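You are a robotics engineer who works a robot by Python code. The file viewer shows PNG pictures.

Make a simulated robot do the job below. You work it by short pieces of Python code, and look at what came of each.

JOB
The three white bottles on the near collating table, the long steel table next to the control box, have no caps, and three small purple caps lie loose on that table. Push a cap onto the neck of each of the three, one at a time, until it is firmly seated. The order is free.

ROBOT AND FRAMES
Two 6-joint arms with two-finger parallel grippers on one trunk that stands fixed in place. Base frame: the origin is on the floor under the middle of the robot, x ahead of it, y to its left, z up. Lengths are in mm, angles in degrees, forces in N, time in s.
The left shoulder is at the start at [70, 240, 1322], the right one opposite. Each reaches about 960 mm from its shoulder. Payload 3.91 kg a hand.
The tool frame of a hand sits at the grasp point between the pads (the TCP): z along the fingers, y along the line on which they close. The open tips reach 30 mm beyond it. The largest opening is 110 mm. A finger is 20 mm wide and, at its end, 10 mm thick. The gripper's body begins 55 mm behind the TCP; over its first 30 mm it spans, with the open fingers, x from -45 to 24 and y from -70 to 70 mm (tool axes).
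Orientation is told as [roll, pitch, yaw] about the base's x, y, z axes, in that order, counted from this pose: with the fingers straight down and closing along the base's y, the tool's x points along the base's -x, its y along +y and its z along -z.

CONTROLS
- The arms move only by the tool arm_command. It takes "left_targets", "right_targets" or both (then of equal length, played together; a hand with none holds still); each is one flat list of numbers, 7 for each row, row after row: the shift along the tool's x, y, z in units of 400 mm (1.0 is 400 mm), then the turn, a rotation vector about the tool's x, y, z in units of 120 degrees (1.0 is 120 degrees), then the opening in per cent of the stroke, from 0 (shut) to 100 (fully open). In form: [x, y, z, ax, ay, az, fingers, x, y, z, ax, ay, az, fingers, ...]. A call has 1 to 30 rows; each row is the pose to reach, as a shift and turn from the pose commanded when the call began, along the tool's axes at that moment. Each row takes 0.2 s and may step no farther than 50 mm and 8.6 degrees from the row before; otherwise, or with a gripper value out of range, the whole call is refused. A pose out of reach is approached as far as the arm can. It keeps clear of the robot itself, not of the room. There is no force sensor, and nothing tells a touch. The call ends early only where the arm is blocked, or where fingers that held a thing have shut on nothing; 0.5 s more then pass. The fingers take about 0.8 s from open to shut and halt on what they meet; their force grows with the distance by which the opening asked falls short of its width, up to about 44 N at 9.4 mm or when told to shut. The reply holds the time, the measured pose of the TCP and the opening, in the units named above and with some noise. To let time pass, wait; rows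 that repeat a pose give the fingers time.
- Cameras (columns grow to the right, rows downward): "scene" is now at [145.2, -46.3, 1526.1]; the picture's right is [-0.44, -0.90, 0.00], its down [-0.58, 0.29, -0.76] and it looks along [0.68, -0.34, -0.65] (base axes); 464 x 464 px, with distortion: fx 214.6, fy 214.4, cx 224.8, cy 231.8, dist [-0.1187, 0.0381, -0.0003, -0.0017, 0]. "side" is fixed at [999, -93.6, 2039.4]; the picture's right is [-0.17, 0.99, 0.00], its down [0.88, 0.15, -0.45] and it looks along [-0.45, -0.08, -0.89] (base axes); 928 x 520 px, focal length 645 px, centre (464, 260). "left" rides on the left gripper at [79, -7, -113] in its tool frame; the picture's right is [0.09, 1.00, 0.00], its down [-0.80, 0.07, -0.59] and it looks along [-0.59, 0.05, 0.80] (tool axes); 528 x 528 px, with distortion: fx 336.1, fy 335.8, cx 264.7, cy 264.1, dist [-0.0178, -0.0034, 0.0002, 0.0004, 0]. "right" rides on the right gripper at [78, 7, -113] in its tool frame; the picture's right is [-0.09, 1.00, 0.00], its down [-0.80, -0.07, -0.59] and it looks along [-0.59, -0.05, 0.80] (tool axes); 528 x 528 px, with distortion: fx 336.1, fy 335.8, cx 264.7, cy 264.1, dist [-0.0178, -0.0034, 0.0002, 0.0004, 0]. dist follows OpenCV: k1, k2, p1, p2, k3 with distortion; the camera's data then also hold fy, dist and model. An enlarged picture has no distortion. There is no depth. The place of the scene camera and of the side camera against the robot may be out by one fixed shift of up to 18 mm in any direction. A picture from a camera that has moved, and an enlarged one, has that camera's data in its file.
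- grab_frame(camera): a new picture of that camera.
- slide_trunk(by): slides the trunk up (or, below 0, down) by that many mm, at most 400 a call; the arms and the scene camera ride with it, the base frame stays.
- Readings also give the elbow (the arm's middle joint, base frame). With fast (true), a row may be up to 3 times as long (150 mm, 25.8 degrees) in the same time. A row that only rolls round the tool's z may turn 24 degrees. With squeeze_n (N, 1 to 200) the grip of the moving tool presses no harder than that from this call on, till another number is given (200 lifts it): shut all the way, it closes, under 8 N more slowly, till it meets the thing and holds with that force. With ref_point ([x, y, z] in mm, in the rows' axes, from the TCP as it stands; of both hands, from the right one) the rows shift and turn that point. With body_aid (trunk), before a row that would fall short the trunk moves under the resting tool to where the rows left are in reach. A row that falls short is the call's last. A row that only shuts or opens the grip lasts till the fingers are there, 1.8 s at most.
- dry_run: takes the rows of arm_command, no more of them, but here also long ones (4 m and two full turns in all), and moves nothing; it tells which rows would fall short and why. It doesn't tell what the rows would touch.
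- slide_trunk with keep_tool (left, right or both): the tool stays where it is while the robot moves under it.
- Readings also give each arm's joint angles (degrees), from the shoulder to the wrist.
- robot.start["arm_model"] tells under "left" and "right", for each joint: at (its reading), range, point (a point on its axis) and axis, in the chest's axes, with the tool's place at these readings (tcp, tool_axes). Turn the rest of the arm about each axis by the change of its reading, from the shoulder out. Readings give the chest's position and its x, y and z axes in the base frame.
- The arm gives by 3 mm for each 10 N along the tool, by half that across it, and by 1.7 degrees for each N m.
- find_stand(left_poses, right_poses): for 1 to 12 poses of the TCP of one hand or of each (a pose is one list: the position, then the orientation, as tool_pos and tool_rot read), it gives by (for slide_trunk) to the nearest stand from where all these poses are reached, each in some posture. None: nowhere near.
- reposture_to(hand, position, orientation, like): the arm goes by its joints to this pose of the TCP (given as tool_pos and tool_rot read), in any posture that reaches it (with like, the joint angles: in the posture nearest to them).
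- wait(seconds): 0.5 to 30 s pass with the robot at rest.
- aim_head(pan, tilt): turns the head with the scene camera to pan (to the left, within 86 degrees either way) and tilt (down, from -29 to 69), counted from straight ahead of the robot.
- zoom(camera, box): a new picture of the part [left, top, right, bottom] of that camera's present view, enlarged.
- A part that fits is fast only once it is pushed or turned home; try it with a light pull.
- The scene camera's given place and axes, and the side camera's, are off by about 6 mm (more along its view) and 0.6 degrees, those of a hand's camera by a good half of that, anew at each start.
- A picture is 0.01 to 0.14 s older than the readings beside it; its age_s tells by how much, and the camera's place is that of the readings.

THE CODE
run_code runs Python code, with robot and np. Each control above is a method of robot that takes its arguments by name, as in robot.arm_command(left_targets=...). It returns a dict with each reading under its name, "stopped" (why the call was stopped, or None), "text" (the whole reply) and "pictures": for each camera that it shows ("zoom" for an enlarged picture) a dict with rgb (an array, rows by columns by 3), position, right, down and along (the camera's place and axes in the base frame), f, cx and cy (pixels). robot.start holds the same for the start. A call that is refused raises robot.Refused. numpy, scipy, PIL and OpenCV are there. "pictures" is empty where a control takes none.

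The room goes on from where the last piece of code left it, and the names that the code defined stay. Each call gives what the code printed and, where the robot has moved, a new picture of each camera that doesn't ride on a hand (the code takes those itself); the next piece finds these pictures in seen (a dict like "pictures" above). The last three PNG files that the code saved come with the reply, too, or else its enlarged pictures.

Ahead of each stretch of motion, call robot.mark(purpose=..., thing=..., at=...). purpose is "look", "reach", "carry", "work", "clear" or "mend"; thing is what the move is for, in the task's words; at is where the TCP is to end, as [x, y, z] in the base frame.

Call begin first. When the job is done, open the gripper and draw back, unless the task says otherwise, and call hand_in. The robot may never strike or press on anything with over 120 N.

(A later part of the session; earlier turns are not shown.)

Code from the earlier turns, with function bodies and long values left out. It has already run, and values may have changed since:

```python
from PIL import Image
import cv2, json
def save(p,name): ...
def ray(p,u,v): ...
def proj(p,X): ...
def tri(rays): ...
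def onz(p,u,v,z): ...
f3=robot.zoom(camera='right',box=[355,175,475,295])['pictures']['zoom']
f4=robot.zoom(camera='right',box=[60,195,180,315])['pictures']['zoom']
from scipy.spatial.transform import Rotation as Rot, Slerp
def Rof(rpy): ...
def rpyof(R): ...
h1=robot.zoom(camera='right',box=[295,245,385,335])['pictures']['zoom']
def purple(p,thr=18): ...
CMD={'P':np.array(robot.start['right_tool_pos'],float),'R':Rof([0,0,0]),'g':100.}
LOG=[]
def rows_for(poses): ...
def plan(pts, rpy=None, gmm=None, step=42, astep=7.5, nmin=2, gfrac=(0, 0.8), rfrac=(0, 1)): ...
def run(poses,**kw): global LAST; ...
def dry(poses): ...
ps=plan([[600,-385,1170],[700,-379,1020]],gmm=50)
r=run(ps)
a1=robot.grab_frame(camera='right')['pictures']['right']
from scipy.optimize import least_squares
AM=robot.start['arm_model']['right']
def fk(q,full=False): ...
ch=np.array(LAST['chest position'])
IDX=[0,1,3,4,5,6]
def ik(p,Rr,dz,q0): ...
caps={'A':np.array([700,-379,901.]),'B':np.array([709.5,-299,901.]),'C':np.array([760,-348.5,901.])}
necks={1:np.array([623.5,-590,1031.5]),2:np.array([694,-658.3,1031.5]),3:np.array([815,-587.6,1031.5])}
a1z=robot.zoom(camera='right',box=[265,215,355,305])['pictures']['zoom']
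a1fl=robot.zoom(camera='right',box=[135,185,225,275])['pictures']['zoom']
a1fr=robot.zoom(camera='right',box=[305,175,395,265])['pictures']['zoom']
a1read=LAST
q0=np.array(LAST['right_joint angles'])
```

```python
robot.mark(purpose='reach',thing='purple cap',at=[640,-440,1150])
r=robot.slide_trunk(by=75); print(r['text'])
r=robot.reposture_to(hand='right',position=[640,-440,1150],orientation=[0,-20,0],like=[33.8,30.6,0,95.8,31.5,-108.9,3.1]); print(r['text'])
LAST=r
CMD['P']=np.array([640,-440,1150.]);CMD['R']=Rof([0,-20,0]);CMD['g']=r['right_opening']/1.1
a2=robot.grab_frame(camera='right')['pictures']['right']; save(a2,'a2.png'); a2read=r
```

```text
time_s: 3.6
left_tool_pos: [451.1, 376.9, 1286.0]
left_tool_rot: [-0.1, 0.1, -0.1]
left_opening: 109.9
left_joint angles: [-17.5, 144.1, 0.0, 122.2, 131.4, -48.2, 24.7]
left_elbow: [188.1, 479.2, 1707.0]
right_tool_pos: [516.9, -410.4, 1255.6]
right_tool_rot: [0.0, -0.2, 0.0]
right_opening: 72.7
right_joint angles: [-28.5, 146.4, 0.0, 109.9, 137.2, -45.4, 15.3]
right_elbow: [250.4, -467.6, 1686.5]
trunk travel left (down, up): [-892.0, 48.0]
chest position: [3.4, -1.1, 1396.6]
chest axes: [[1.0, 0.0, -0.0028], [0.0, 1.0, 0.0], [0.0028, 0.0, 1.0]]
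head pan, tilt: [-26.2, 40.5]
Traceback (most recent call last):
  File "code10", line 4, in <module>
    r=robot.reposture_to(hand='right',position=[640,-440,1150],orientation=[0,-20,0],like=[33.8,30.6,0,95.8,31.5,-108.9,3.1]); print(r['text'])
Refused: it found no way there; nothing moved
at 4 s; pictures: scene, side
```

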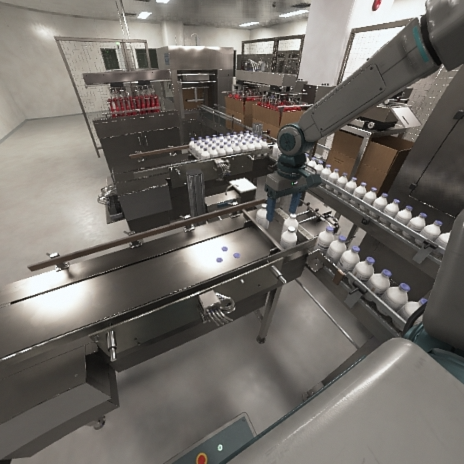

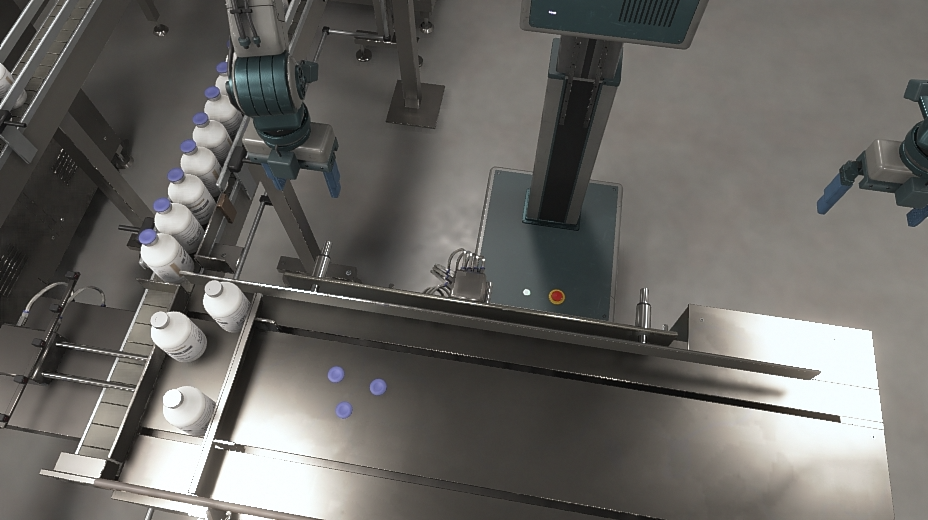

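```python
LAST=r
a2=robot.grab_frame(camera='right')['pictures']['right']; a2read=r
CMD['P']=np.array(r['right_tool_pos']);CMD['R']=Rof([0,0,0]);CMD['g']=r['right_opening']/1.1
for pose in ([640,-440,1150,0,-20,0],[640,-440,1150,0,-35,0],[700,-379,930,0,0,0],[700,-379,980,0,0,0],[700,-379,1020,0,0,0],[700,-379,1080,0,0,0],[700,-379,1080,0,0,-90],[623,-590,1062,0,0,0],[623,-590,1090,0,0,0],[623,-590,1090,0,0,-30],[623,-590,1090,0,0,30],[694,-658,1062,0,0,-30],[694,-658,1062,0,-5,-30]):
    q1,e,el=ik(np.array(pose[:3]),Rof(pose[3:]),75,[50,20,0,60,20,-90,0])
    print(pose,q1,robot.find_stand(right_poses=[pose])['text'])
    dry([(np.array(pose[:3],float),Rof(pose[3:]),60)])
```

```text
[640, -440, 1150, 0, -20, 0] [  33.81   30.64    0.     95.76   31.55 -108.85    3.13] by: 0.0
DRY right hand would fall short: row 1 (row 1: joint 2 at its end (1 is at the shoulder); short by 93.0 mm and 11.0 degrees; another posture of the arm reaches the last pose; with body_aid the robot looks for a place from which the rows are in reach)
[640, -440, 1150, 0, -35, 0] [ 25.63  35.36   0.   103.28  34.87 -91.61   7.67] by: 0.0
DRY every row is in reach
[700, -379, 930, 0, 0, 0] [ 39.94  12.73   0.    54.95   9.79 -95.63  -7.3 ] by: -100.0
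DRY right hand would fall short: row 1 (row 1: joint 2 at its end (1 is at the shoulder); short by 369.0 mm and 0.0 degrees; another posture of the arm reaches the last pose; with body_aid the robot looks for a place from which the rows are in reach)
[700, -379, 980, 0, 0, 0] [  40.91   13.42    0.     61.15   10.38 -102.75   -6.58] by: -100.0
DRY right hand would fall short: row 1 (row 1: joint 2 at its end (1 is at the shoulder); short by 328.0 mm and 0.0 degrees; another posture of the arm reaches the last pose; with body_aid the robot looks for a place from which the rows are in reach)
[700, -379, 1020, 0, 0, 0] [  42.36   13.92    0.     64.98   10.79 -108.     -6.12] by: 0.0
DRY right hand would fall short: row 1 (row 1: joint 2 at its end (1 is at the shoulder); short by 296.0 mm and 0.0 degrees; another posture of the arm reaches the last pose; with body_aid the robot looks for a place from which the rows are in reach)
[700, -379, 1080, 0, 0, 0] [  45.49   14.52    0.     69.15   11.22 -115.26   -5.64] by: 0.0
DRY right hand would fall short: row 1 (row 1: joint 2 at its end (1 is at the shoulder); short by 252.0 mm and 0.0 degrees; another posture of the arm reaches the last pose; with body_aid the robot looks for a place from which the rows are in reach)
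[700, -379, 1080, 0, 0, -90] [  45.51   14.52    0.     69.12   11.22 -115.24   84.35] by: 0.0
DRY right hand would fall short: row 1 (row 1: joint 2 at its end (1 is at the shoulder); short by 252.0 mm and 89.0 degrees; another posture of the arm reaches the last pose; with body_aid the robot looks for a place from which the rows are in reach)
[623, -590, 1062, 0, 0, 0] [  38.76   37.31    0.     65.32   29.82 -108.17  -15.43] by: -100.0
DRY right hand would fall short: row 1 (row 1: joint 1 at its end (1 is at the shoulder); short by 8.0 mm and 0.0 degrees; another posture of the arm reaches the last pose; with body_aid the robot looks for a place from which the rows are in reach)
[623, -590, 1090, 0, 0, 0] [  40.42   38.02    0.     66.97   30.21 -111.34  -14.97] by: -100.0
DRY every row is in reach
[623, -590, 1090, 0, 0, -30] [  40.43   38.02    0.     66.95   30.2  -111.34   15.02] by: -100.0
DRY every row is in reach
[623, -590, 1090, 0, 0, 30] [  40.41   38.03    0.     66.97   30.22 -111.34  -44.97] by: -100.0
DRY every row is in reach
[694, -658, 1062, 0, 0, -30] [ 65.35  33.7    0.    20.35  13.36 -89.58  -1.34] by: None
DRY right hand would fall short: row 1 (row 1: joint 1, 4 at its end (1 is at the shoulder); short by 87.0 mm and 7.0 degrees; another posture of the arm reaches the last pose; with body_aid the robot looks for a place from which the rows are in reach)
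[694, -658, 1062, 0, -5, -30] [ 57.54  34.68   0.    33.54  17.71 -90.76   1.53] by: None
DRY right hand would fall short: row 1 (row 1: joint 1, 4 at its end (1 is at the shoulder); short by 76.0 mm and 6.0 degrees; another posture of the arm reaches the last pose; with body_aid the robot looks for a place from which the rows are in reach)
at 4 s; pictures: scene, side
```

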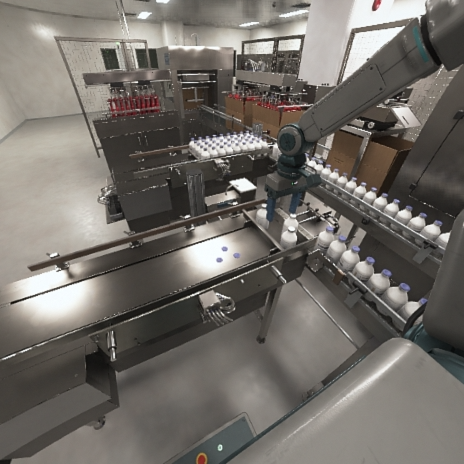

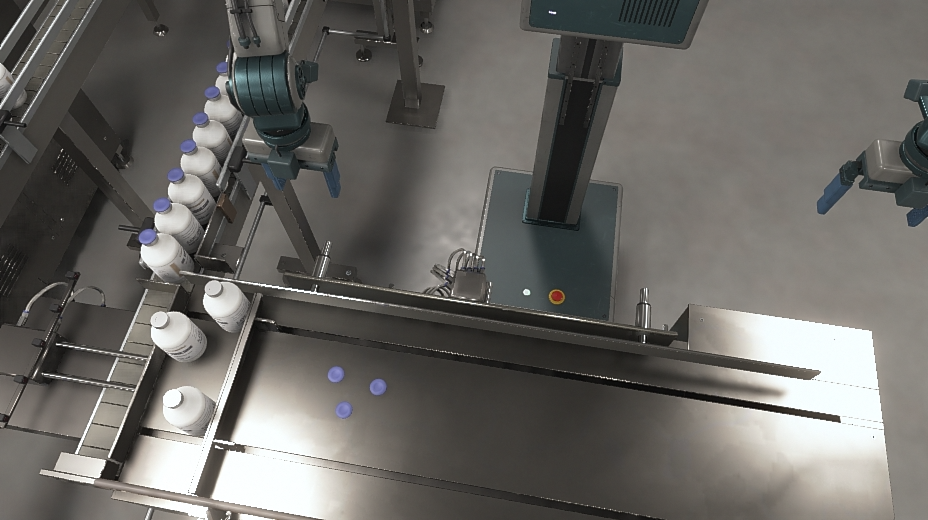

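```python
done=False
for pose in ([680,-440,1150,0,-30,0],[640,-440,1150,0,-35,0],[640,-480,1150,0,-30,0],[620,-520,1150,0,-30,0],[600,-560,1150,0,-30,0]):
    q1,e,el=ik(np.array(pose[:3]),Rof(pose[3:]),75,[50,20,0,60,20,-90,0])
    q0=np.array(LAST['right_joint angles']); path=np.array([fk(q0+(q1-q0)*u)[0]+[3,0,1396.5] for u in np.linspace(0,1,21)])
    d=path[-1]-path[0]; d/=np.linalg.norm(d)
    print(pose,q1,e,'dev',np.linalg.norm(np.cross(path-path[0],d),axis=1).max(),'minz',path[:,2].min())
    try:
        robot.mark(purpose='reach',thing='purple cap',at=pose[:3])
        r=robot.reposture_to(hand='right',position=pose[:3],orientation=pose[3:],like=[float(x) for x in q1]); print(r['text']); done=True; break
    except robot.Refused as ex: print('refused',ex)
if done:
    LAST=r; CMD['P']=np.array(pose[:3],float);CMD['R']=Rof(pose[3:]);CMD['g']=r['right_opening']/1.1
    a3=robot.grab_frame(camera='right')['pictures']['right']; save(a3,'a3.png'); a3read=r
```

```text
[680, -440, 1150, 0, -30, 0] [ 33.82  29.4    0.    93.38  29.59 -96.87   1.7 ] 2.172925261116056e-12 dev 186.0050962397444 minz 1143.7833508507993
refused it found no way there; nothing moved
[640, -440, 1150, 0, -35, 0] [ 25.63  35.36   0.   103.28  34.87 -91.61   7.67] 2.912088285873604e-13 dev 149.8429409207919 minz 1146.9984497764535
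time_s: 7.3
left_tool_pos: [451.2, 377.1, 1286.4]
left_tool_rot: [-0.1, 0.1, 0.0]
left_opening: 109.9
left_joint angles: [-17.5, 144.0, 0.0, 122.2, 131.3, -48.3, 24.8]
left_elbow: [187.9, 480.0, 1707.7]
right_tool_pos: [642.0, -441.1, 1150.1]
right_tool_rot: [0.0, -35.0, -0.1]
right_opening: 72.7
right_joint angles: [-47.7, 144.4, 0.0, 104.0, 27.6, -9.3, 117.4]
right_elbow: [329.5, -478.5, 1606.6]
trunk travel left (down, up): [-892.0, 48.0]
chest position: [3.6, -1.2, 1396.7]
chest axes: [[1.0, 0.0, -0.0029], [0.0, 1.0, 0.0002], [0.0029, -0.0002, 1.0]]
head pan, tilt: [-26.2, 40.5]
at 7 s; pictures: scene, side, a3.png
```

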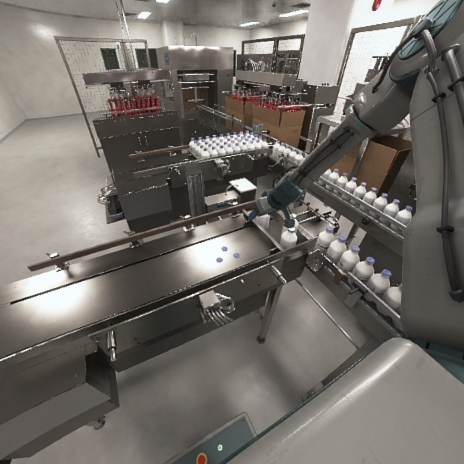

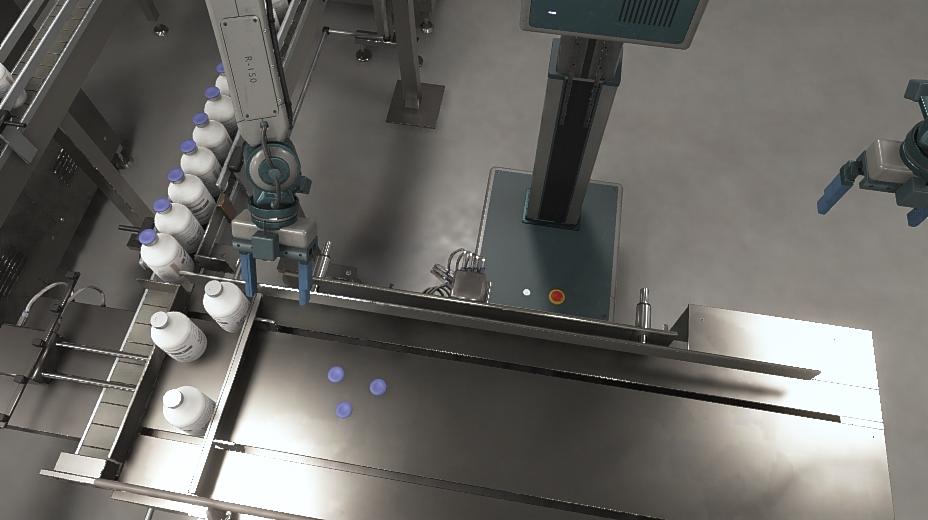

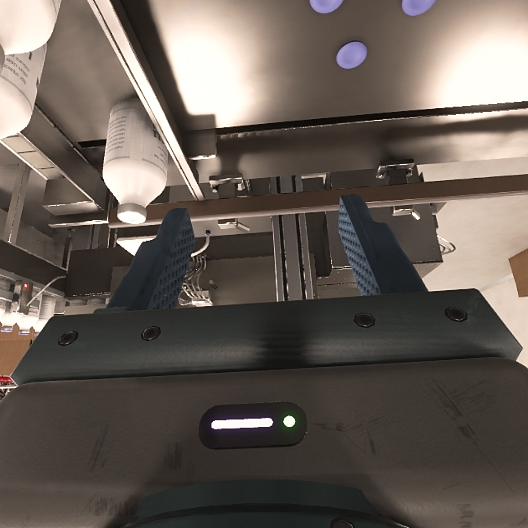

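```python
def zoomat(cam,full,X,half=44):
    u,v=proj(full,X)[0]; H,W=full['rgb'].shape[:2]
    u=np.clip(u,half,W-half);v=np.clip(v,half,H-half)
    return robot.zoom(camera=cam,box=[float(u-half),float(v-half),float(u+half),float(v+half)])['pictures']['zoom']
a3c=zoomat('right',a3,caps['C']); a3n=zoomat('right',a3,necks[3])
Image.fromarray(np.hstack([a3c['rgb'],a3n['rgb']])).save('a3z.png')
c=np.array(LAST['chest position'])
q0=np.array(LAST['right_joint angles'])
print(fk(q0)[0]+c)
def posefk(q,g=50): 
    a,b=fk(q); return (a+c,Rot.from_matrix(b).as_matrix(),g)
# singular ridge q2=90: wrist y for given elbow angle
for q1_,q4_ in [(-5,104),(0,95),(5,110)]:
    print(fk([q1_,90,0,q4_,80,-60,30],True)[2][5]+c)
def wristpath(qa,qb,Ra,Rb,us):
    out=[];rv=Rot.from_matrix(Ra.T@Rb).as_rotvec()
    for u in us:
        q=qa+(qb-qa)*u; w=fk(q,True)[2][5]+c; Rr=Ra@Rot.from_rotvec(rv*u).as_matrix()
        out.append((w+Rr[:,2]*190,Rr,50.))
    return out
Rb=Rof([0,-25,0]); qb,e,el=ik(np.array([680,-420,1110.]),Rb,75,[50,20,0,60,20,-90,0]); print(qb)
for n in (6,10,15,20,27):
    ps=wristpath(q0,qb,CMD['R'],Rb,np.linspace(0,1,n+1)[1:])
    if n==10: print(np.array([p[0] for p in ps]))
    dry(ps+[(np.array([700,-379,930.]),Rof([0,0,0]),50.)])
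```

```text
[ 638.4  -440.49 1153.97]
[ 443.78 -582.76 1365.87]
[ 451.39 -638.97 1398.53]
[ 434.68 -546.09 1430.27]
[ 33.01  25.09   0.    90.64  25.16 -98.7    0.3 ]
DRY right hand would fall short: row 6, 7 (row 6: joint 2 at its end (1 is at the shoulder); short by 55.0 mm and 1.0 degrees; another posture of the arm reaches the last pose; with body_aid the robot looks for a place from which the rows are in reach)
[[ 617.59 -499.12 1183.77]
 [ 591.14 -549.6  1197.31]
 [ 565.14 -588.52 1194.19]
 [ 545.85 -613.53 1176.99]
 [ 538.17 -622.85 1150.54]
 [ 544.91 -615.34 1121.23]
 [ 566.27 -590.63 1096.27]
 [ 599.72 -549.1  1082.62]
 [ 640.17 -491.94 1086.04]
 [ 680.54 -421.14 1110.18]]
DRY right hand would fall short: row 10, 11 (row 10: joint 2 at its end (1 is at the shoulder); short by 55.0 mm and 0.0 degrees; another posture of the arm reaches the last pose; with body_aid the robot looks for a place from which the rows are in reach)
DRY every row is in reach
DRY every row is in reach
DRY every row is in reach
at 7 s; pictures: scene, side, a3z.png
```

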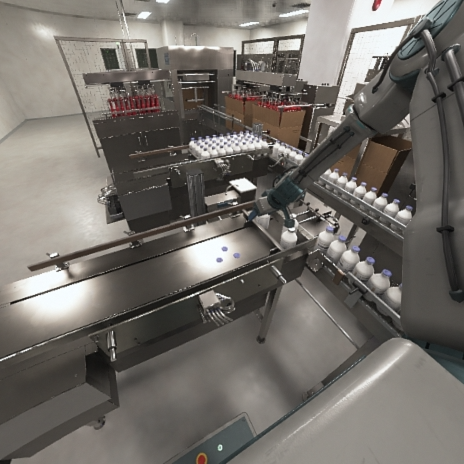

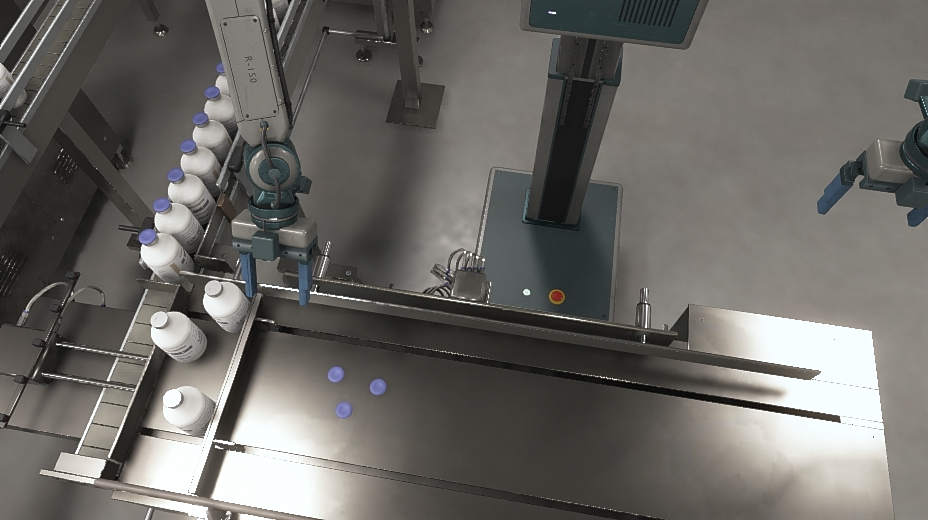

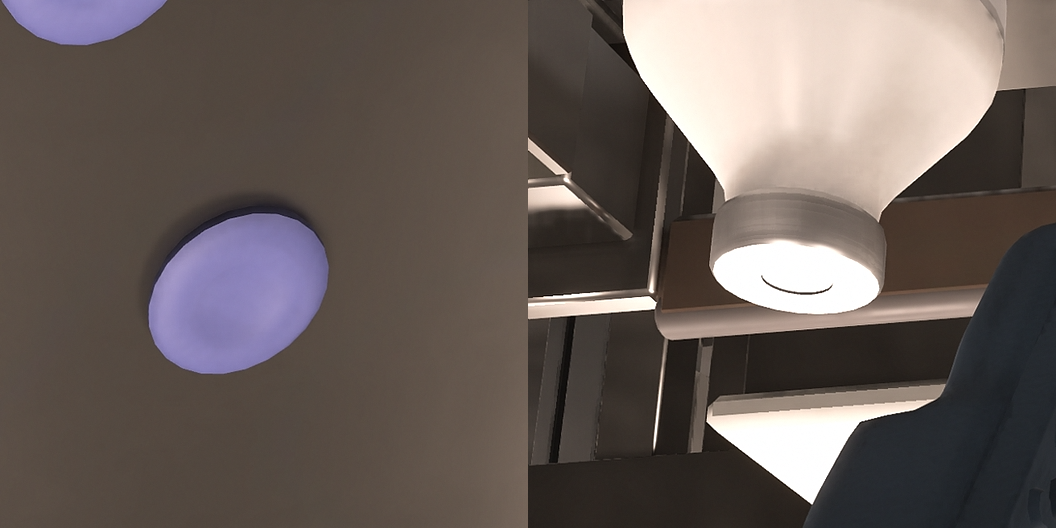

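```python
from scipy.optimize import brentq
off0=CMD['P']-(fk(q0)[0]+c)
def swing(n,q2e=32,q4e=95):
    out=[];qs=[]
    for i in range(1,n+1):
        u=i/n; a=0.15; e=(u*u/(2*a) if u<a else u-a/2)/(1-a/2)
        q=q0.copy(); q[1]=q0[1]+(q2e-q0[1])*e; q[3]=q0[3]+(q4e-q0[3])*e
        Rr=Rof([0,-35+7*e,0]); zt=1154+14*np.sin(np.pi*e)-24*e**4
        def f(x):
            q[0]=x; return fk(q,True)[2][5][2]+c[2]+190*Rr[2,2]-zt
        q[0]=brentq(f,-70,60); w=fk(q,True)[2][5]+c
        out.append((w+190*Rr[:,2]+off0*max(0,1-3*e),Rr,CMD['g']+(50/1.1-CMD['g'])*u)); qs.append(q.copy())
    return out,qs
goal=np.array([700,-379,1000.])
def tail(ps,m=8):
    p0=ps[-1][0]; v=ps[-1][0]-ps[-2][0]; out=[]
    for i in range(1,m+1):
        t=i/m; h00=2*t**3-3*t*t+1;h10=t**3-2*t*t+t;h01=1-h00;h11=t**3-t*t
        out.append((h00*p0+h10*v*m+h01*goal+h11*np.array([0,0,-50.]),Rof([0,-28*(1-t)**1.3,0]),50/1.1))
    return out
for n in (16,18,20,22):
    ps,qs=swing(n); ps=ps+tail(ps); dry(ps)
ps,qs=swing(20); ps=ps+tail(ps)
q=q0.copy(); pp=CMD['P']
for i,(p,Rr,g) in enumerate(ps):
    if i<len(qs): q[[0,1,3]]=qs[i][[0,1,3]]
    q,e,el=ik(p,Rr,75,q); print(i,p,round(np.linalg.norm(p-pp)),q,round(e,1),el); pp=p
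```

```text
DRY every row is in reach
DRY every row is in reach
DRY every row is in reach
DRY every row is in reach
0 [ 637.5  -444.5  1150.53] 5 [-48.02 143.68   0.   103.35  29.15  -8.65 115.05] 0.0 [ 329.   -482.01 1604.09]
1 [ 631.39 -459.8  1152.04] 17 [-46.9  140.65   0.   103.14  39.22  -8.45 102.06] 0.0 [ 315.18 -499.16 1600.03]
2 [ 620.48 -484.16 1154.52] 27 [-44.78 135.59   0.   102.79  57.05  -9.04  79.41] 0.0 [ 290.53 -526.13 1591.76]
3 [ 606.58 -511.29 1157.4 ] 31 [-41.81 129.5    0.   102.37  73.96 -11.37  56.75] 0.0 [ 258.86 -555.57 1578.96]
4 [ 592.36 -535.78 1160.09] 28 [-38.34 123.41   0.   101.94  83.59 -15.1   41.42] 0.0 [ 225.84 -581.48 1562.49]
5 [ 578.53 -557.3  1162.53] 26 [-34.34 117.3    0.   101.5   87.95 -19.85  31.4 ] 0.0 [ 192.74 -603.57 1541.8 ]
6 [ 565.85 -575.56 1164.64] 22 [-29.76 111.17   0.   101.06  89.1  -25.42  24.6 ] 0.0 [ 161.08 -621.58 1516.36]
7 [ 555.22 -590.26 1166.14] 18 [-24.71 105.07   0.   100.6   88.29 -31.6   19.81] 0.0 [ 133.   -635.17 1486.16]
8 [ 547.5  -601.14 1166.74] 13 [-19.42  99.15   0.   100.11  86.32 -38.03  16.34] 0.0 [ 110.88 -644.07 1452.49]
9 [ 543.17 -608.08 1166.82] 8 [-14.26  93.71   0.    99.62  83.8  -44.27  13.83] 0.0 [  96.34 -648.44 1418.46]
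10 [ 542.68 -610.92 1166.32] 3 [ -6.52  85.84   0.    99.14  78.97 -53.39  11.39] 0.0 [  87.01 -648.25 1365.83]
11 [ 546.21 -609.57 1165.2 ] 4 [ -1.06  80.29   0.    98.65  75.21 -59.86   9.88] 0.0 [  89.31 -643.48 1328.14]
12 [ 553.59 -603.97 1163.41] 9 [  4.58  74.36   0.    98.16  70.79 -66.48   8.59] 0.0 [  99.44 -634.18 1289.07]
13 [ 564.4  -594.11 1160.92] 15 [  9.91  68.35   0.    97.68  65.97 -72.73   7.49] 0.0 [ 116.48 -620.48 1252.16]
14 [ 577.98 -580.05 1157.7 ] 20 [ 14.77  62.33   0.    97.2   60.85 -78.41   6.52] 0.0 [ 138.7  -602.51 1218.71]
15 [ 593.55 -561.88 1153.74] 24 [ 19.06  56.29   0.    96.72  55.49 -83.42   5.64] 0.0 [ 164.09 -580.47 1189.23]
16 [ 610.26 -539.74 1149.  ] 28 [ 22.75  50.24   0.    96.24  49.91 -87.73   4.82] 0.0 [ 190.77 -554.62 1163.74]
17 [ 627.28 -513.82 1143.48] 31 [ 25.84  44.19   0.    95.76  44.17 -91.32   4.04] 0.0 [ 217.07 -525.24 1141.98]
18 [ 643.81 -484.38 1137.15] 34 [ 28.33  38.14   0.    95.28  38.29 -94.21   3.29] 0.0 [ 241.64 -492.66 1123.54]
19 [ 659.14 -451.68 1130.  ] 37 [ 30.27  32.08   0.    94.81  32.31 -96.45   2.6 ] 0.0 [ 263.41 -457.24 1107.97]
20 [ 672.63 -423.53 1119.62] 33 [  33.57   25.97    0.     91.49   26.12 -101.48    0.69] 0.0 [ 291.54 -418.98 1101.88]
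21 [ 682.77 -403.54 1103.99] 27 [  35.71   21.62    0.     87.51   21.4  -104.24   -0.92] 0.0 [ 309.77 -390.52 1100.16]
22 [ 690.03 -390.37 1084.88] 24 [  37.16   18.63    0.     83.16   17.93 -105.58   -2.24] 0.0 [ 321.68 -370.44 1100.45]
23 [ 694.9  -382.65 1064.1 ] 23 [  38.24   16.63    0.     78.64   15.43 -106.05   -3.34] 0.0 [ 329.89 -356.82 1101.81]
24 [ 697.85 -379.01 1043.43] 21 [  39.15   15.34    0.     74.09   13.61 -106.03   -4.3 ] 0.0 [ 336.19 -347.9  1104.01]
25 [ 699.36 -378.1  1024.66] 19 [  40.03   14.51    0.     69.73   12.27 -105.79   -5.16] 0.0 [ 341.63 -342.2  1106.94]
26 [ 699.92 -378.55 1009.59] 15 [  40.9    13.99    0.     65.87   11.26 -105.56   -5.87] 0.0 [ 346.59 -338.59 1110.38]
27 [ 700. -379. 1000.] 10 [  41.56   13.68    0.     63.18   10.59 -105.42   -6.34] 0.0 [ 350.27 -336.4  1113.21]
at 7 s; pictures: scene, side
```

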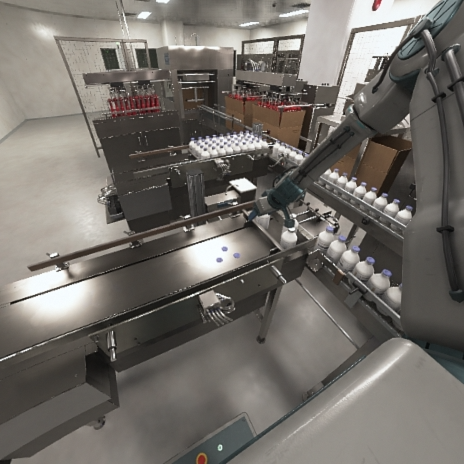

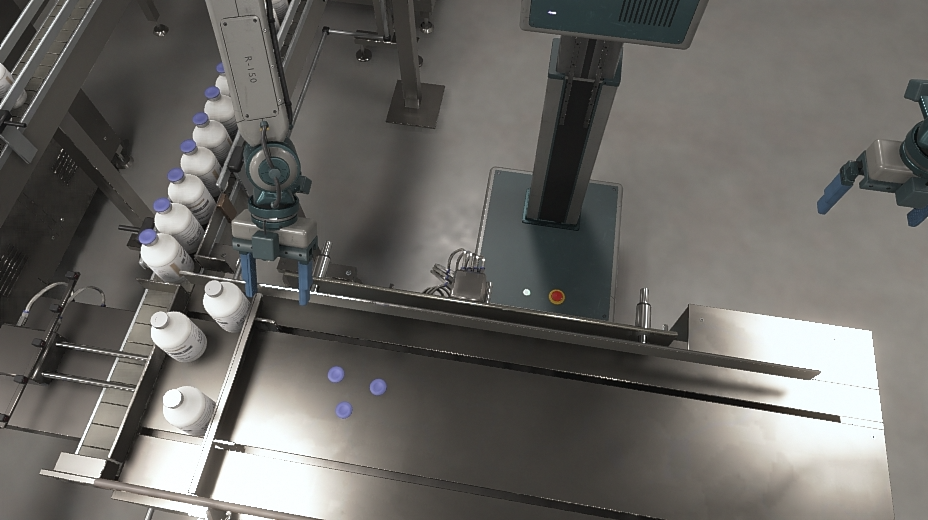

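```python
robot.mark(purpose='reach',thing='purple cap',at=[700,-379,1000])
r=run(ps); print(r['text'])
a4=robot.grab_frame(camera='right')['pictures']['right']; save(a4,'a4.png'); a4read=r
```

```text
t 13.2 stop None cmd [ 700. -379. 1000.] [0. 0. 0.] meas [701.5, -378.7, 1001.5] [0.3, 0.2, 0.1] open 51.0 J [41.6, 13.9, 0.0, 64.1, 11.1, -106.2, -6.1] chest [5.0, 0.4, 1395.8]
time_s: 13.2
left_tool_pos: [451.3, 379.0, 1285.5]
left_tool_rot: [-0.1, 0.1, 0.0]
left_opening: 109.9
left_joint angles: [-17.3, 144.0, 0.0, 122.2, 131.3, -48.4, 24.8]
left_elbow: [189.8, 481.3, 1704.4]
right_tool_pos: [701.5, -378.7, 1001.5]
right_tool_rot: [0.3, 0.2, 0.1]
right_opening: 51.0
right_joint angles: [41.6, 13.9, 0.0, 64.1, 11.1, -106.2, -6.1]
right_elbow: [348.0, -339.3, 1112.8]
right joints allow a turn about the tool's z of: [170.0, -160.0]
trunk travel left (down, up): [-892.0, 48.0]
chest position: [5.0, 0.4, 1395.8]
chest axes: [[1.0, 0.0, -0.0033], [0.0, 1.0, -0.0003], [0.0033, 0.0003, 1.0]]
head pan, tilt: [-26.2, 40.5]
at 13 s; pictures: scene, side, a4.png
```

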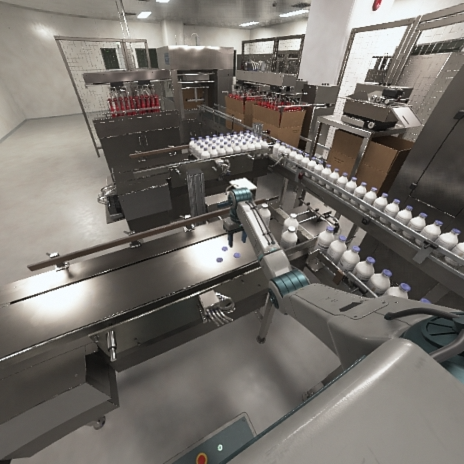

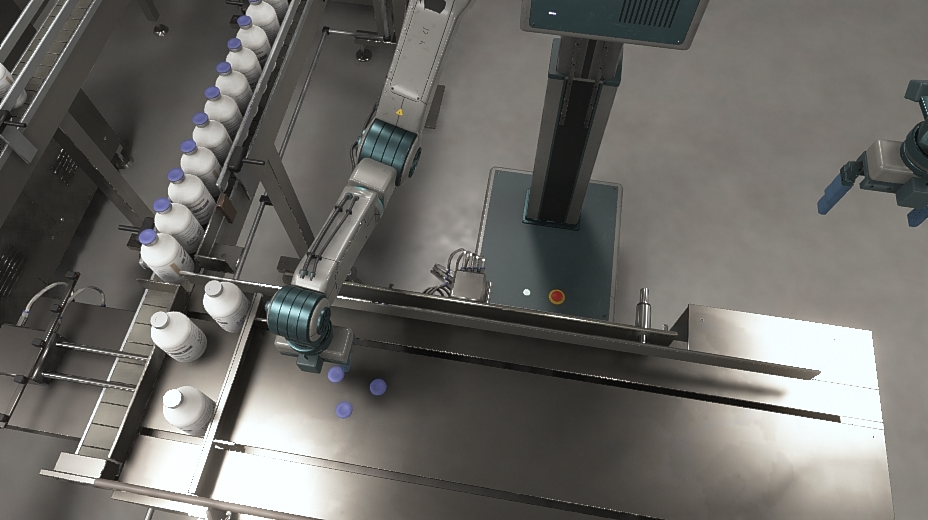

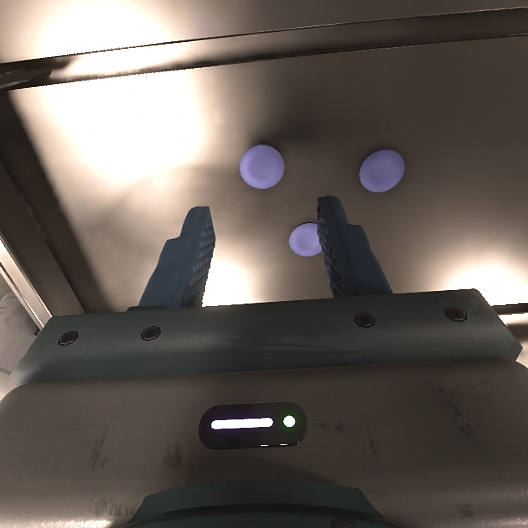

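```python
a4A=zoomat('right',a4,caps['A']);a4B=zoomat('right',a4,caps['B']);a4C=zoomat('right',a4,caps['C'])
def tool(r): return np.array(r['right_tool_pos'],float),Rof(r['right_tool_rot'])
P4,R4=tool(a4read)
a4fl=zoomat('right',a4,P4+R4@[0,-25,30]);a4fr=zoomat('right',a4,P4+R4@[0,25,30])
s4=zoomat('scene',seen['scene'],caps['A']+[0,0,50],half=25)
Image.fromarray(np.hstack([a4A['rgb'],a4B['rgb']])).save('o1.png')
Image.fromarray(np.hstack([a4fl['rgb'],a4fr['rgb']])).save('o2.png'); save(s4,'o3.png')
for p,rd in ((robot.start['pictures']['right'],robot.start),(a1,a1read),(a3,a3read),(a4,a4read),(a4A,a4read),(a4fr,a4read)):
    P_,R_=tool(rd); print(R_.T@(p['position']-P_), np.round(R_.T@p['along'],4).tolist(), np.round(R_.T@p['right'],4).tolist(),p['age_s'])
```

```text
[  79.31    6.06 -113.3 ] [-0.5937, -0.05, 0.8031] [-0.0863, 0.9964, -0.0018] 0.014
[  79.2     6.44 -112.91] [-0.5927, -0.0536, 0.8037] [-0.0898, 0.9959, 0.0002] 0.047
[  79.18    7.57 -113.06] [-0.5916, -0.0545, 0.8044] [-0.0885, 0.996, 0.0024] 0.015
[  78.98    6.52 -111.99] [-0.5942, -0.0546, 0.8025] [-0.0908, 0.996, 0.0005] 0.02
[  78.98    6.52 -111.99] [-0.5942, -0.0546, 0.8025] [-0.0908, 0.996, 0.0005] 0.02
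[  78.98    6.52 -111.99] [-0.5942, -0.0546, 0.8025] [-0.0908, 0.996, 0.0005] 0.02
at 13 s; pictures: o1.png, o2.png, o3.png
```

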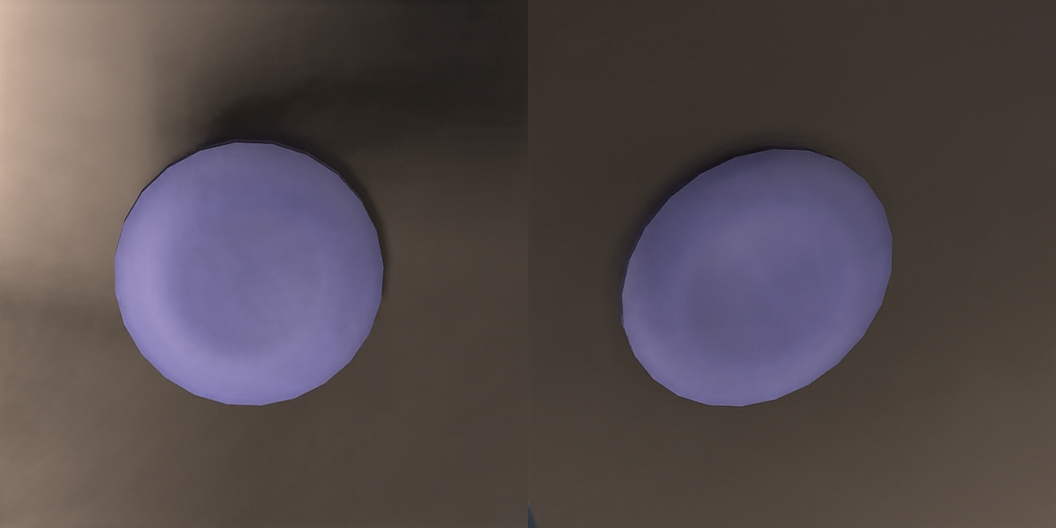

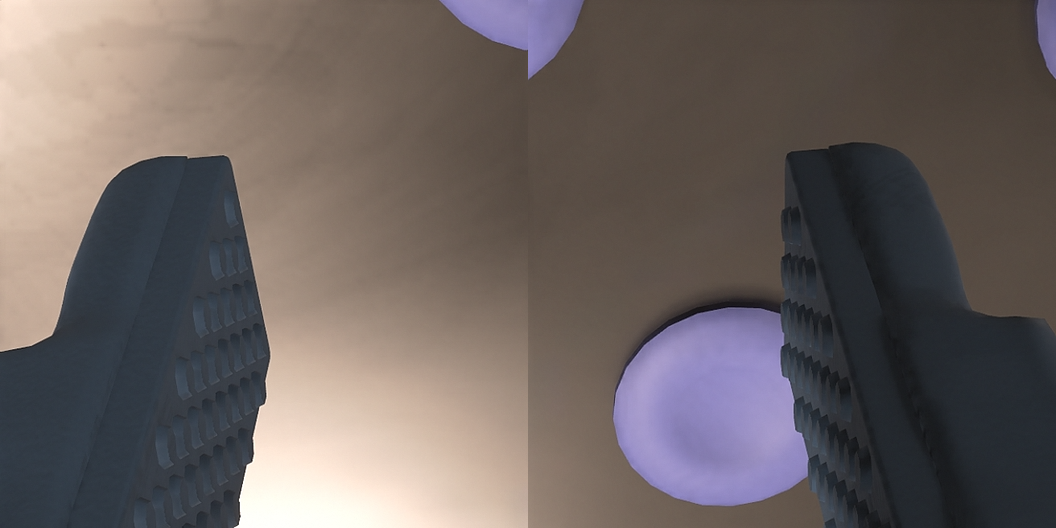

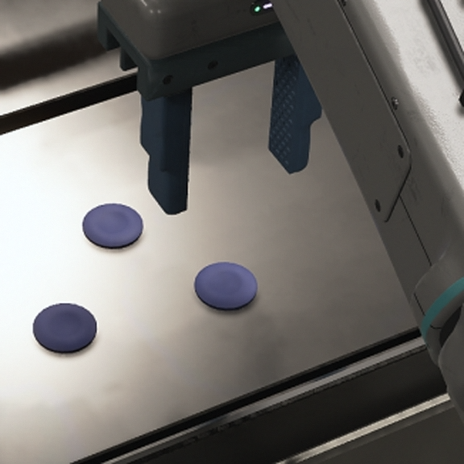

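```python
aa=np.radians(36.55); Rz5=Rot.from_euler('z',5,degrees=True).as_matrix()
RC0=Rz5@np.array([[0,1,0],[-np.cos(aa),0,-np.sin(aa)],[-np.sin(aa),0,np.cos(aa)]]).T; PC0=np.array([78.8,6.9,-112.9])
def camR(p):
    return Rot.from_matrix(np.array([p['right'],p['down'],p['along']]).T).as_matrix()
def toolfromcam(p):
    Rt=camR(p)@RC0.T; return np.array(p['position'])-Rt@PC0,Rt
def normxy(p,uv):
    uv=np.atleast_2d(np.array(uv,float))
    if p.get('dist') is not None:
        K=np.array([[p['f'],0,p['cx']],[0,p['fy'],p['cy']],[0,0,1.]]); return cv2.undistortPoints(uv[None],K,np.array(p['dist'],float)).reshape(-1,2)
    return (uv-[p['cx'],p['cy']])/p['f']
def outline(p,X,thr=14,n=60,keep=None):
    im=cv2.GaussianBlur(p['rgb'].astype(np.float32),(0,0),0.8)
    m=((im[...,2]-np.maximum(im[...,0],im[...,1]))>thr)&(im[...,0]>0.9*im[...,1])&(im[...,2]>80)
    cs,_=cv2.findContours(m.astype(np.uint8),cv2.RETR_EXTERNAL,cv2.CHAIN_APPROX_NONE)
    uv=proj(p,X)[0]; cs=[k[:,0,:].astype(float) for k in cs if len(k)>40]
    k=min(cs,key=lambda k:np.linalg.norm(k.mean(0)-uv)); d=k-k.mean(0); k=k+0.5*d/np.linalg.norm(d,axis=1)[:,None]
    H,W=m.shape; k=k[(k[:,0]>2)&(k[:,1]>2)&(k[:,0]<W-3)&(k[:,1]<H-3)]
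    if keep: k=k[keep(k)]
    return k[np.linspace(0,len(k)-1,n).astype(int)]
VIEWS=[(h1,robot.start),(a1,a1read),(a2,a2read),(a3,a3read),(a4,a4read)]
OBS=[(0,'A',h1,outline(h1,caps['A'])),(0,'B',h1,outline(h1,caps['B'],keep=lambda k:k[:,1]<290)),
     (1,'A',a1z,outline(a1z,caps['A'])),(1,'C',a1z,outline(a1z,caps['C'])),
     (3,'C',a3c,outline(a3c,caps['C'])),(3,'A',a3c,outline(a3c,caps['A'])),
     (4,'A',a4A,outline(a4A,caps['A'])),(4,'B',a4B,outline(a4B,caps['B'])),(4,'C',a4fr,outline(a4fr,caps['C'],keep=lambda k:k[:,0]<245))]
FOB=[(f4,110.1,-1,1,(400,73)),(f4,110.1,-1,-1,(443,215)),(f3,110.1,1,1,(108,79)),(f3,110.1,1,-1,(89,237)),
     (a1fl,72.7,-1,1,(307,135)),(a1fl,72.7,-1,-1,(356,332)),(a1fr,72.7,1,1,(205,120)),
     (a4fl,51,-1,1,(229,155)),(a4fl,51,-1,-1,(270,355)),(a4fr,51,1,1,(259,151))]
def bundle():
    names=sorted(set(o[1] for o in OBS)); nv=len(VIEWS)
    def unpack(x):
        Pc=PC0+x[:3]; Rc=RC0@Rot.from_rotvec(np.radians(x[3:6])).as_matrix()
        T=[]
        for i,(p,rd) in enumerate(VIEWS):
            Pt,Rt=toolfromcam(p); d=x[10+2*len(names)+6*i:][:6]; T.append((Pt+d[:3],Rt@Rot.from_rotvec(np.radians(d[3:])).as_matrix(),d))
        return Pc,Rc,T
    def res(x,show=False):
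        Pc,Rc,T=unpack(x); out=[x[:3]/3.5,x[3:6]/0.35,[(x[6]-9.8)/0.4,x[7]/1.5]]
        for (Pt,Rt,d),(p,rd) in zip(T,VIEWS):
            Pr,Rr=tool(rd); out+=[d[:3]/0.4,d[3:]/0.08,(Pt-Pr)/0.5,Rot.from_matrix(Rr.T@Rt).as_rotvec(degrees=True)/0.12]
            if show: print('view',d,Pt,rpyof(Rt))
        for p,op,sy,sx,uv in FOB:
            X=Rc.T@(np.array([sx*x[6],sy*(op/2+x[7]),30])-Pc); e=(X[:2]/X[2]-normxy(p,uv)[0])*X[2]; out.append(e/0.15)
            if show: print('fing',e)
        for vi,nm,p,k in OBS:
            Pt,Rt,_=T[vi]; o=Pt+Rt@Pc; D=np.c_[normxy(p,k),np.ones(len(k))]@(Rt@Rc).T
            Q=o+D*((x[9]-o[2])/D[:,2])[:,None]; j=10+2*names.index(nm)
            e=np.linalg.norm(Q[:,:2]-x[j:j+2],axis=1)-x[8]; out.append(e/(0.002*np.linalg.norm(Q[0]-o)))
            if show: print(vi,nm,e.mean().round(2),e.std().round(2))
        return np.concatenate(out)
    x0=np.r_[np.zeros(6),9.8,0,15,901,np.concatenate([caps[n][:2] for n in names]),np.zeros(6*nv)]
    s=least_squares(res,x0); res(s.x,True); sd=np.sqrt(np.diag(np.linalg.inv(s.jac.T@s.jac)))
    print(s.x[:10+2*len(names)]); print(sd[:10+2*len(names)])
    return s.x,unpack(s.x)
xb,(PC,RC,TT)=bundle()
```

```text
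view [ 0.16  0.21 -0.18  0.03  0.02  0.02] [ 368.91 -445.16 1249.15] [ 0.07 -0.01 -0.07]
view [ 0.26  0.13  0.04  0.03 -0.03 -0.02] [ 516.08 -409.97 1182.2 ] [ 0.06 -0.29 -0.04]
view [-0.08 -0.36  0.28  0.02 -0.04 -0.05] [ 517.03 -409.84 1255.16] [ 0.05 -0.11 -0.11]
view [ 0.1   0.09  0.16 -0.1  -0.03 -0.02] [ 641.58 -440.7  1149.93] [  0.01 -34.91  -0.17]
view [ 0.07  0.23  0.27 -0.01  0.02 -0.06] [ 701.52 -379.21 1000.97] [ 0.27  0.14 -0.05]
fing [-0.24 -0.13]
fing [0.19 0.15]
fing [-0.03  0.03]
fing [-0.04 -0.33]
fing [-0.02 -0.03]
fing [-0.03 -0.11]
fing [0.13 0.09]
fing [ 0.02 -0.01]
fing [0.08 0.21]
fing [-0.08  0.12]
0 A 0.12 0.13
0 B 0.05 0.12
1 A 0.04 0.1
1 C 0.03 0.09
3 C 0.0 0.1
3 A 0.02 0.07
4 A 0.02 0.06
4 B -0.06 0.09
4 C -0.02 0.07
[   3.      0.65   -6.66    0.19   -0.11   -0.01    9.83    1.06   14.99
  902.11  699.76 -380.56  709.67 -300.4   759.78 -350.52]
[0.35 0.29 0.47 0.09 0.09 0.06 0.06 0.14 0.06 1.04 0.59 0.36 0.61 0.5
 0.75 0.41]
at 13 s; pictures: none, as the robot has not moved
```

```python
def truecam(p,T=None):
    Pt,Rt=toolfromcam(p) if T is None else T[:2]
    q=dict(p); Rc=Rt@RC; q['position']=Pt+Rt@PC; q['right'],q['down'],q['along']=Rc.T; return q
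def grab(): return robot.grab_frame(camera='right')['pictures']['right']
def hz(full,X,half=44): return zoomat('right',truecam(full),X,half)
def go(pts,rpy=None,gmm=None,kw={},**k):
    ps=plan(pts,rpy,gmm,**k); d=robot.dry_run(right_targets=rows_for(ps))
    if 'every row is in reach' not in d['text']: raise RuntimeError(d['text'])
    return run(ps,**kw)
caps={'A':np.array([699.8,-380.6,902.1]),'B':np.array([709.7,-300.4,902.1]),'C':np.array([759.8,-350.5,902.1])}
robot.mark(purpose='reach',thing='purple cap',at=[699.8,-380.6,930])
r=go([[698.3,-380.4,965],[698.3,-380.4,935]],rpy=[-0.25,-0.14,0],gmm=42,nmin=5)
a5=grab(); a5read=r; print(toolfromcam(a5)[0],rpyof(toolfromcam(a5)[1]))
a5A=hz(a5,caps['A'],64); a5B=hz(a5,caps['B'])
sc=robot.grab_frame(camera='scene')['pictures']['scene']; s5=zoomat('scene',sc,caps['A']+[3,0,15],half=16)
save(a5,'o1.png'); Image.fromarray(np.hstack([a5A['rgb'],a5B['rgb']])).save('o2.png'); save(s5,'o3.png')
```

```text
t 14.6 stop None cmd [ 698.3 -380.4  935. ] [-0.25 -0.14 -0.  ] meas [697.6, -380.0, 936.0] [0.1, 0.0, -0.1] open 42.3 J [39.3, 13.2, 0.0, 57.9, 10.4, -97.6, -6.9] chest [4.7, 0.4, 1395.8]
[ 697.97 -380.72  937.43] [ 0.1   0.11 -0.08]
at 15 s; pictures: scene, side, o1.png, o2.png, o3.png
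```

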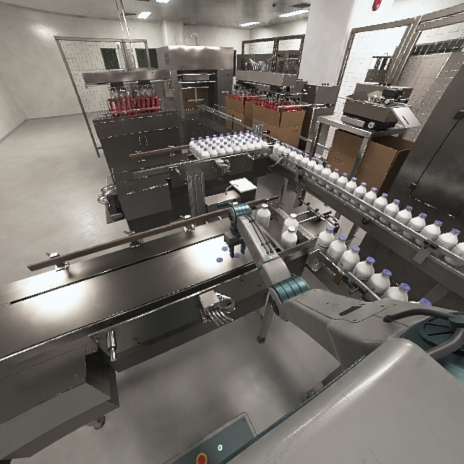

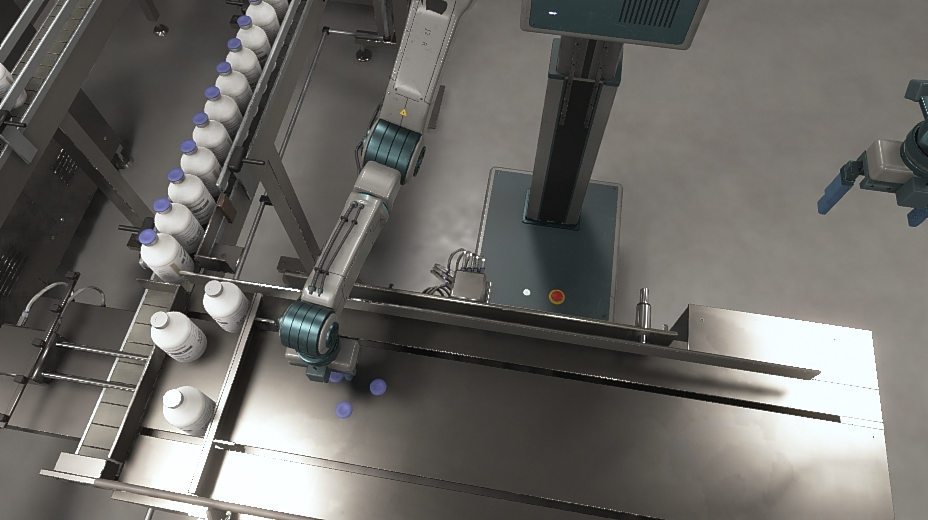

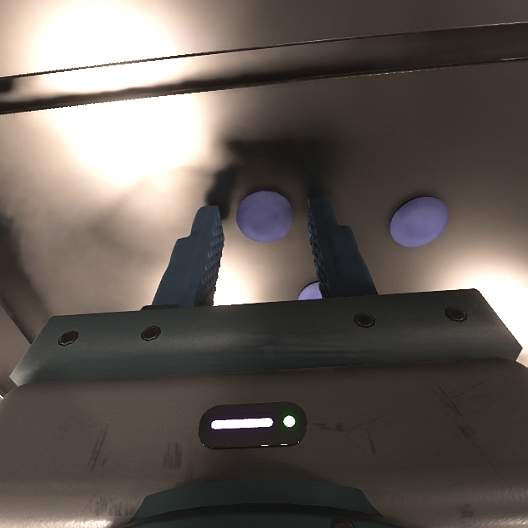

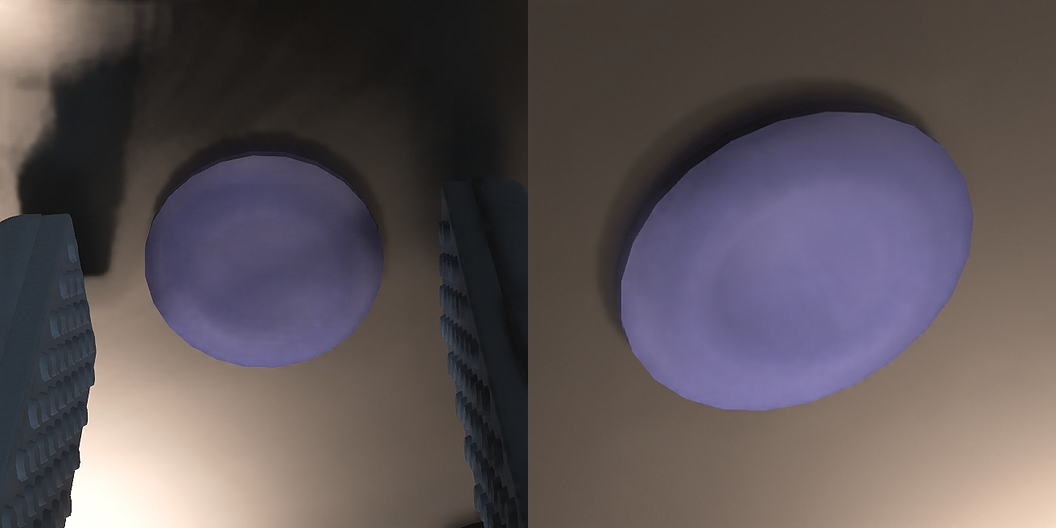

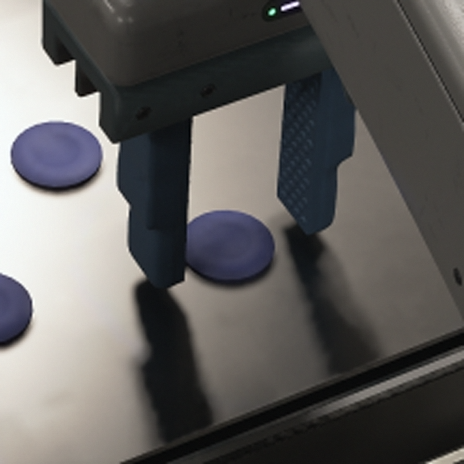

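```python
VIEWS.append((a5,a5read))
def outline(p,X,thr=12,n=60,keep=None,bmin=60):
    im=cv2.GaussianBlur(p['rgb'].astype(np.float32),(0,0),0.8)
    m=((im[...,2]-np.maximum(im[...,0],im[...,1]))>thr)&(im[...,0]>0.93*im[...,1])&(im[...,2]>bmin)
    cs,_=cv2.findContours(m.astype(np.uint8),cv2.RETR_EXTERNAL,cv2.CHAIN_APPROX_NONE)
    uv=proj(p,X)[0]; cs=[k[:,0,:].astype(float) for k in cs if len(k)>120]
    k=min(cs,key=lambda k:np.linalg.norm(k.mean(0)-uv)); d=k-k.mean(0); k=k+0.5*d/np.linalg.norm(d,axis=1)[:,None]
    H,W=m.shape; k=k[(k[:,0]>2)&(k[:,1]>2)&(k[:,0]<W-3)&(k[:,1]<H-3)]
    if keep: k=k[keep(k)]
    return k[np.linspace(0,len(k)-1,n).astype(int)]
OBS+=[(5,'A',a5A,outline(a5A,caps['A'])),(5,'B',a5B,outline(a5B,caps['B']))]
FOB+=[(a5A,42.3,-1,1,(69,213)),(a5A,42.3,1,1,(442,182))]
xb,(PC,RC,TT)=bundle()
def circ_tool(p,k,rad,nrm):
    D=np.c_[normxy(p,k),np.ones(len(k))]@RC.T
    def f(x):
        Q=PC+D*(((x-PC)@nrm)/(D@nrm))[:,None]; return np.linalg.norm(Q-x,axis=1)-rad
    s=least_squares(f,PC+D.mean(0)*170,loss='soft_l1',f_scale=0.1); return s.x,s.fun.std()
print(circ_tool(a5A,OBS[-2][3],15,TT[5][1].T@[0,0,1]))
for i in range(4):
    g=grab(); print(toolfromcam(g)[0],rpyof(toolfromcam(g)[1]),g['age_s'])
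```

```text
view [ 0.19  0.26 -0.14  0.01  0.    0.01] [ 368.93 -445.11 1249.19] [ 0.09 -0.03 -0.06]
view [ 0.3   0.16  0.05  0.02 -0.04 -0.03] [ 516.12 -409.93 1182.21] [ 0.07 -0.3  -0.03]
view [-0.08 -0.36  0.28  0.02 -0.04 -0.05] [ 517.03 -409.84 1255.16] [ 0.05 -0.11 -0.11]
view [ 0.06  0.11  0.14 -0.1  -0.02 -0.02] [ 641.54 -440.68 1149.91] [  0.01 -34.9   -0.17]
view [-0.    0.22  0.31 -0.01  0.04 -0.07] [ 701.45 -379.21 1001.02] [ 0.28  0.16 -0.05]
view [-0.1   0.19 -0.64  0.04 -0.03  0.02] [ 697.87 -380.53  936.79] [ 0.05  0.08 -0.09]
fing [-0.25 -0.16]
fing [0.19 0.14]
fing [-0.04  0.01]
fing [-0.04 -0.32]
fing [-0.02 -0.06]
fing [-0.03 -0.11]
fing [0.1  0.08]
fing [ 0.02 -0.04]
fing [0.09 0.21]
fing [-0.12  0.11]
fing [-0.01  0.  ]
fing [0.1  0.12]
0 A 0.16 0.15
0 B 0.08 0.15
1 A 0.08 0.1
1 C 0.07 0.09
3 C 0.03 0.11
3 A 0.04 0.08
4 A 0.06 0.05
4 B -0.02 0.09
4 C -0.01 0.08
5 A -0.08 0.32
5 B 0.02 0.08
[   2.85    0.75   -6.6     0.22   -0.15   -0.02    9.83    1.02   14.95
  902.06  699.69 -380.62  709.58 -300.38  759.66 -350.6 ]
[0.31 0.23 0.4  0.07 0.07 0.06 0.06 0.11 0.05 0.79 0.46 0.24 0.48 0.36
 0.59 0.29]
(array([-2.19, -0.04, 35.35]), np.float64(0.3385508509765679))
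[ 697.97 -380.72  937.43] [ 0.1   0.11 -0.08] 0.02
[ 697.97 -380.72  937.43] [ 0.1   0.11 -0.08] 0.02
[ 697.97 -380.72  937.43] [ 0.1   0.11 -0.08] 0.02
[ 697.97 -380.72  937.43] [ 0.1   0.11 -0.08] 0.02
at 15 s; pictures: none, as the robot has not moved
```

```python
r=go([[700.2,-380.4,927.9]],gmm=38,nmin=3)
a6=grab(); a6read=r; print(toolfromcam(a6)[0],rpyof(toolfromcam(a6)[1]))
a6A=hz(a6,caps['A'],56); a6B=hz(a6,caps['B'])
up=lambda r: tool(r)[1].T@np.array([0,0,1.])
print(circ_tool(a6A,outline(a6A,caps['A']),14.95,up(r)),circ_tool(a6B,outline(a6B,caps['B']),14.95,up(r)),circ_tool(a5B,outline(a5B,caps['B']),14.95,up(a5read)))
sc=robot.grab_frame(camera='scene')['pictures']['scene']; s6=zoomat('scene',sc,caps['A']+[3,0,15],half=16)
Image.fromarray(np.hstack([a6A['rgb'],a6B['rgb']])).save('o2.png'); save(s6,'o3.png')
```

```text
t 15.6 stop None cmd [ 700.2 -380.4  927.9] [-0.25 -0.14 -0.  ] meas [699.7, -379.7, 930.9] [-0.1, -0.4, 0.0] open 38.4 J [39.3, 13.0, 0.0, 56.8, 10.0, -96.1, -7.0] chest [3.1, 1.1, 1395.7]
[ 699.68 -379.44  930.1 ] [-0.09 -0.35 -0.12]
(array([-0.43, -0.03, 28.6 ]), np.float64(0.639283929606087)) (array([-10.06,  80.21,  28.04]), np.float64(0.06698528226506499)) (array([-11.48,  80.06,  34.53]), np.float64(0.06719066556035556))
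at 16 s; pictures: scene, side, o2.png, o3.png
```

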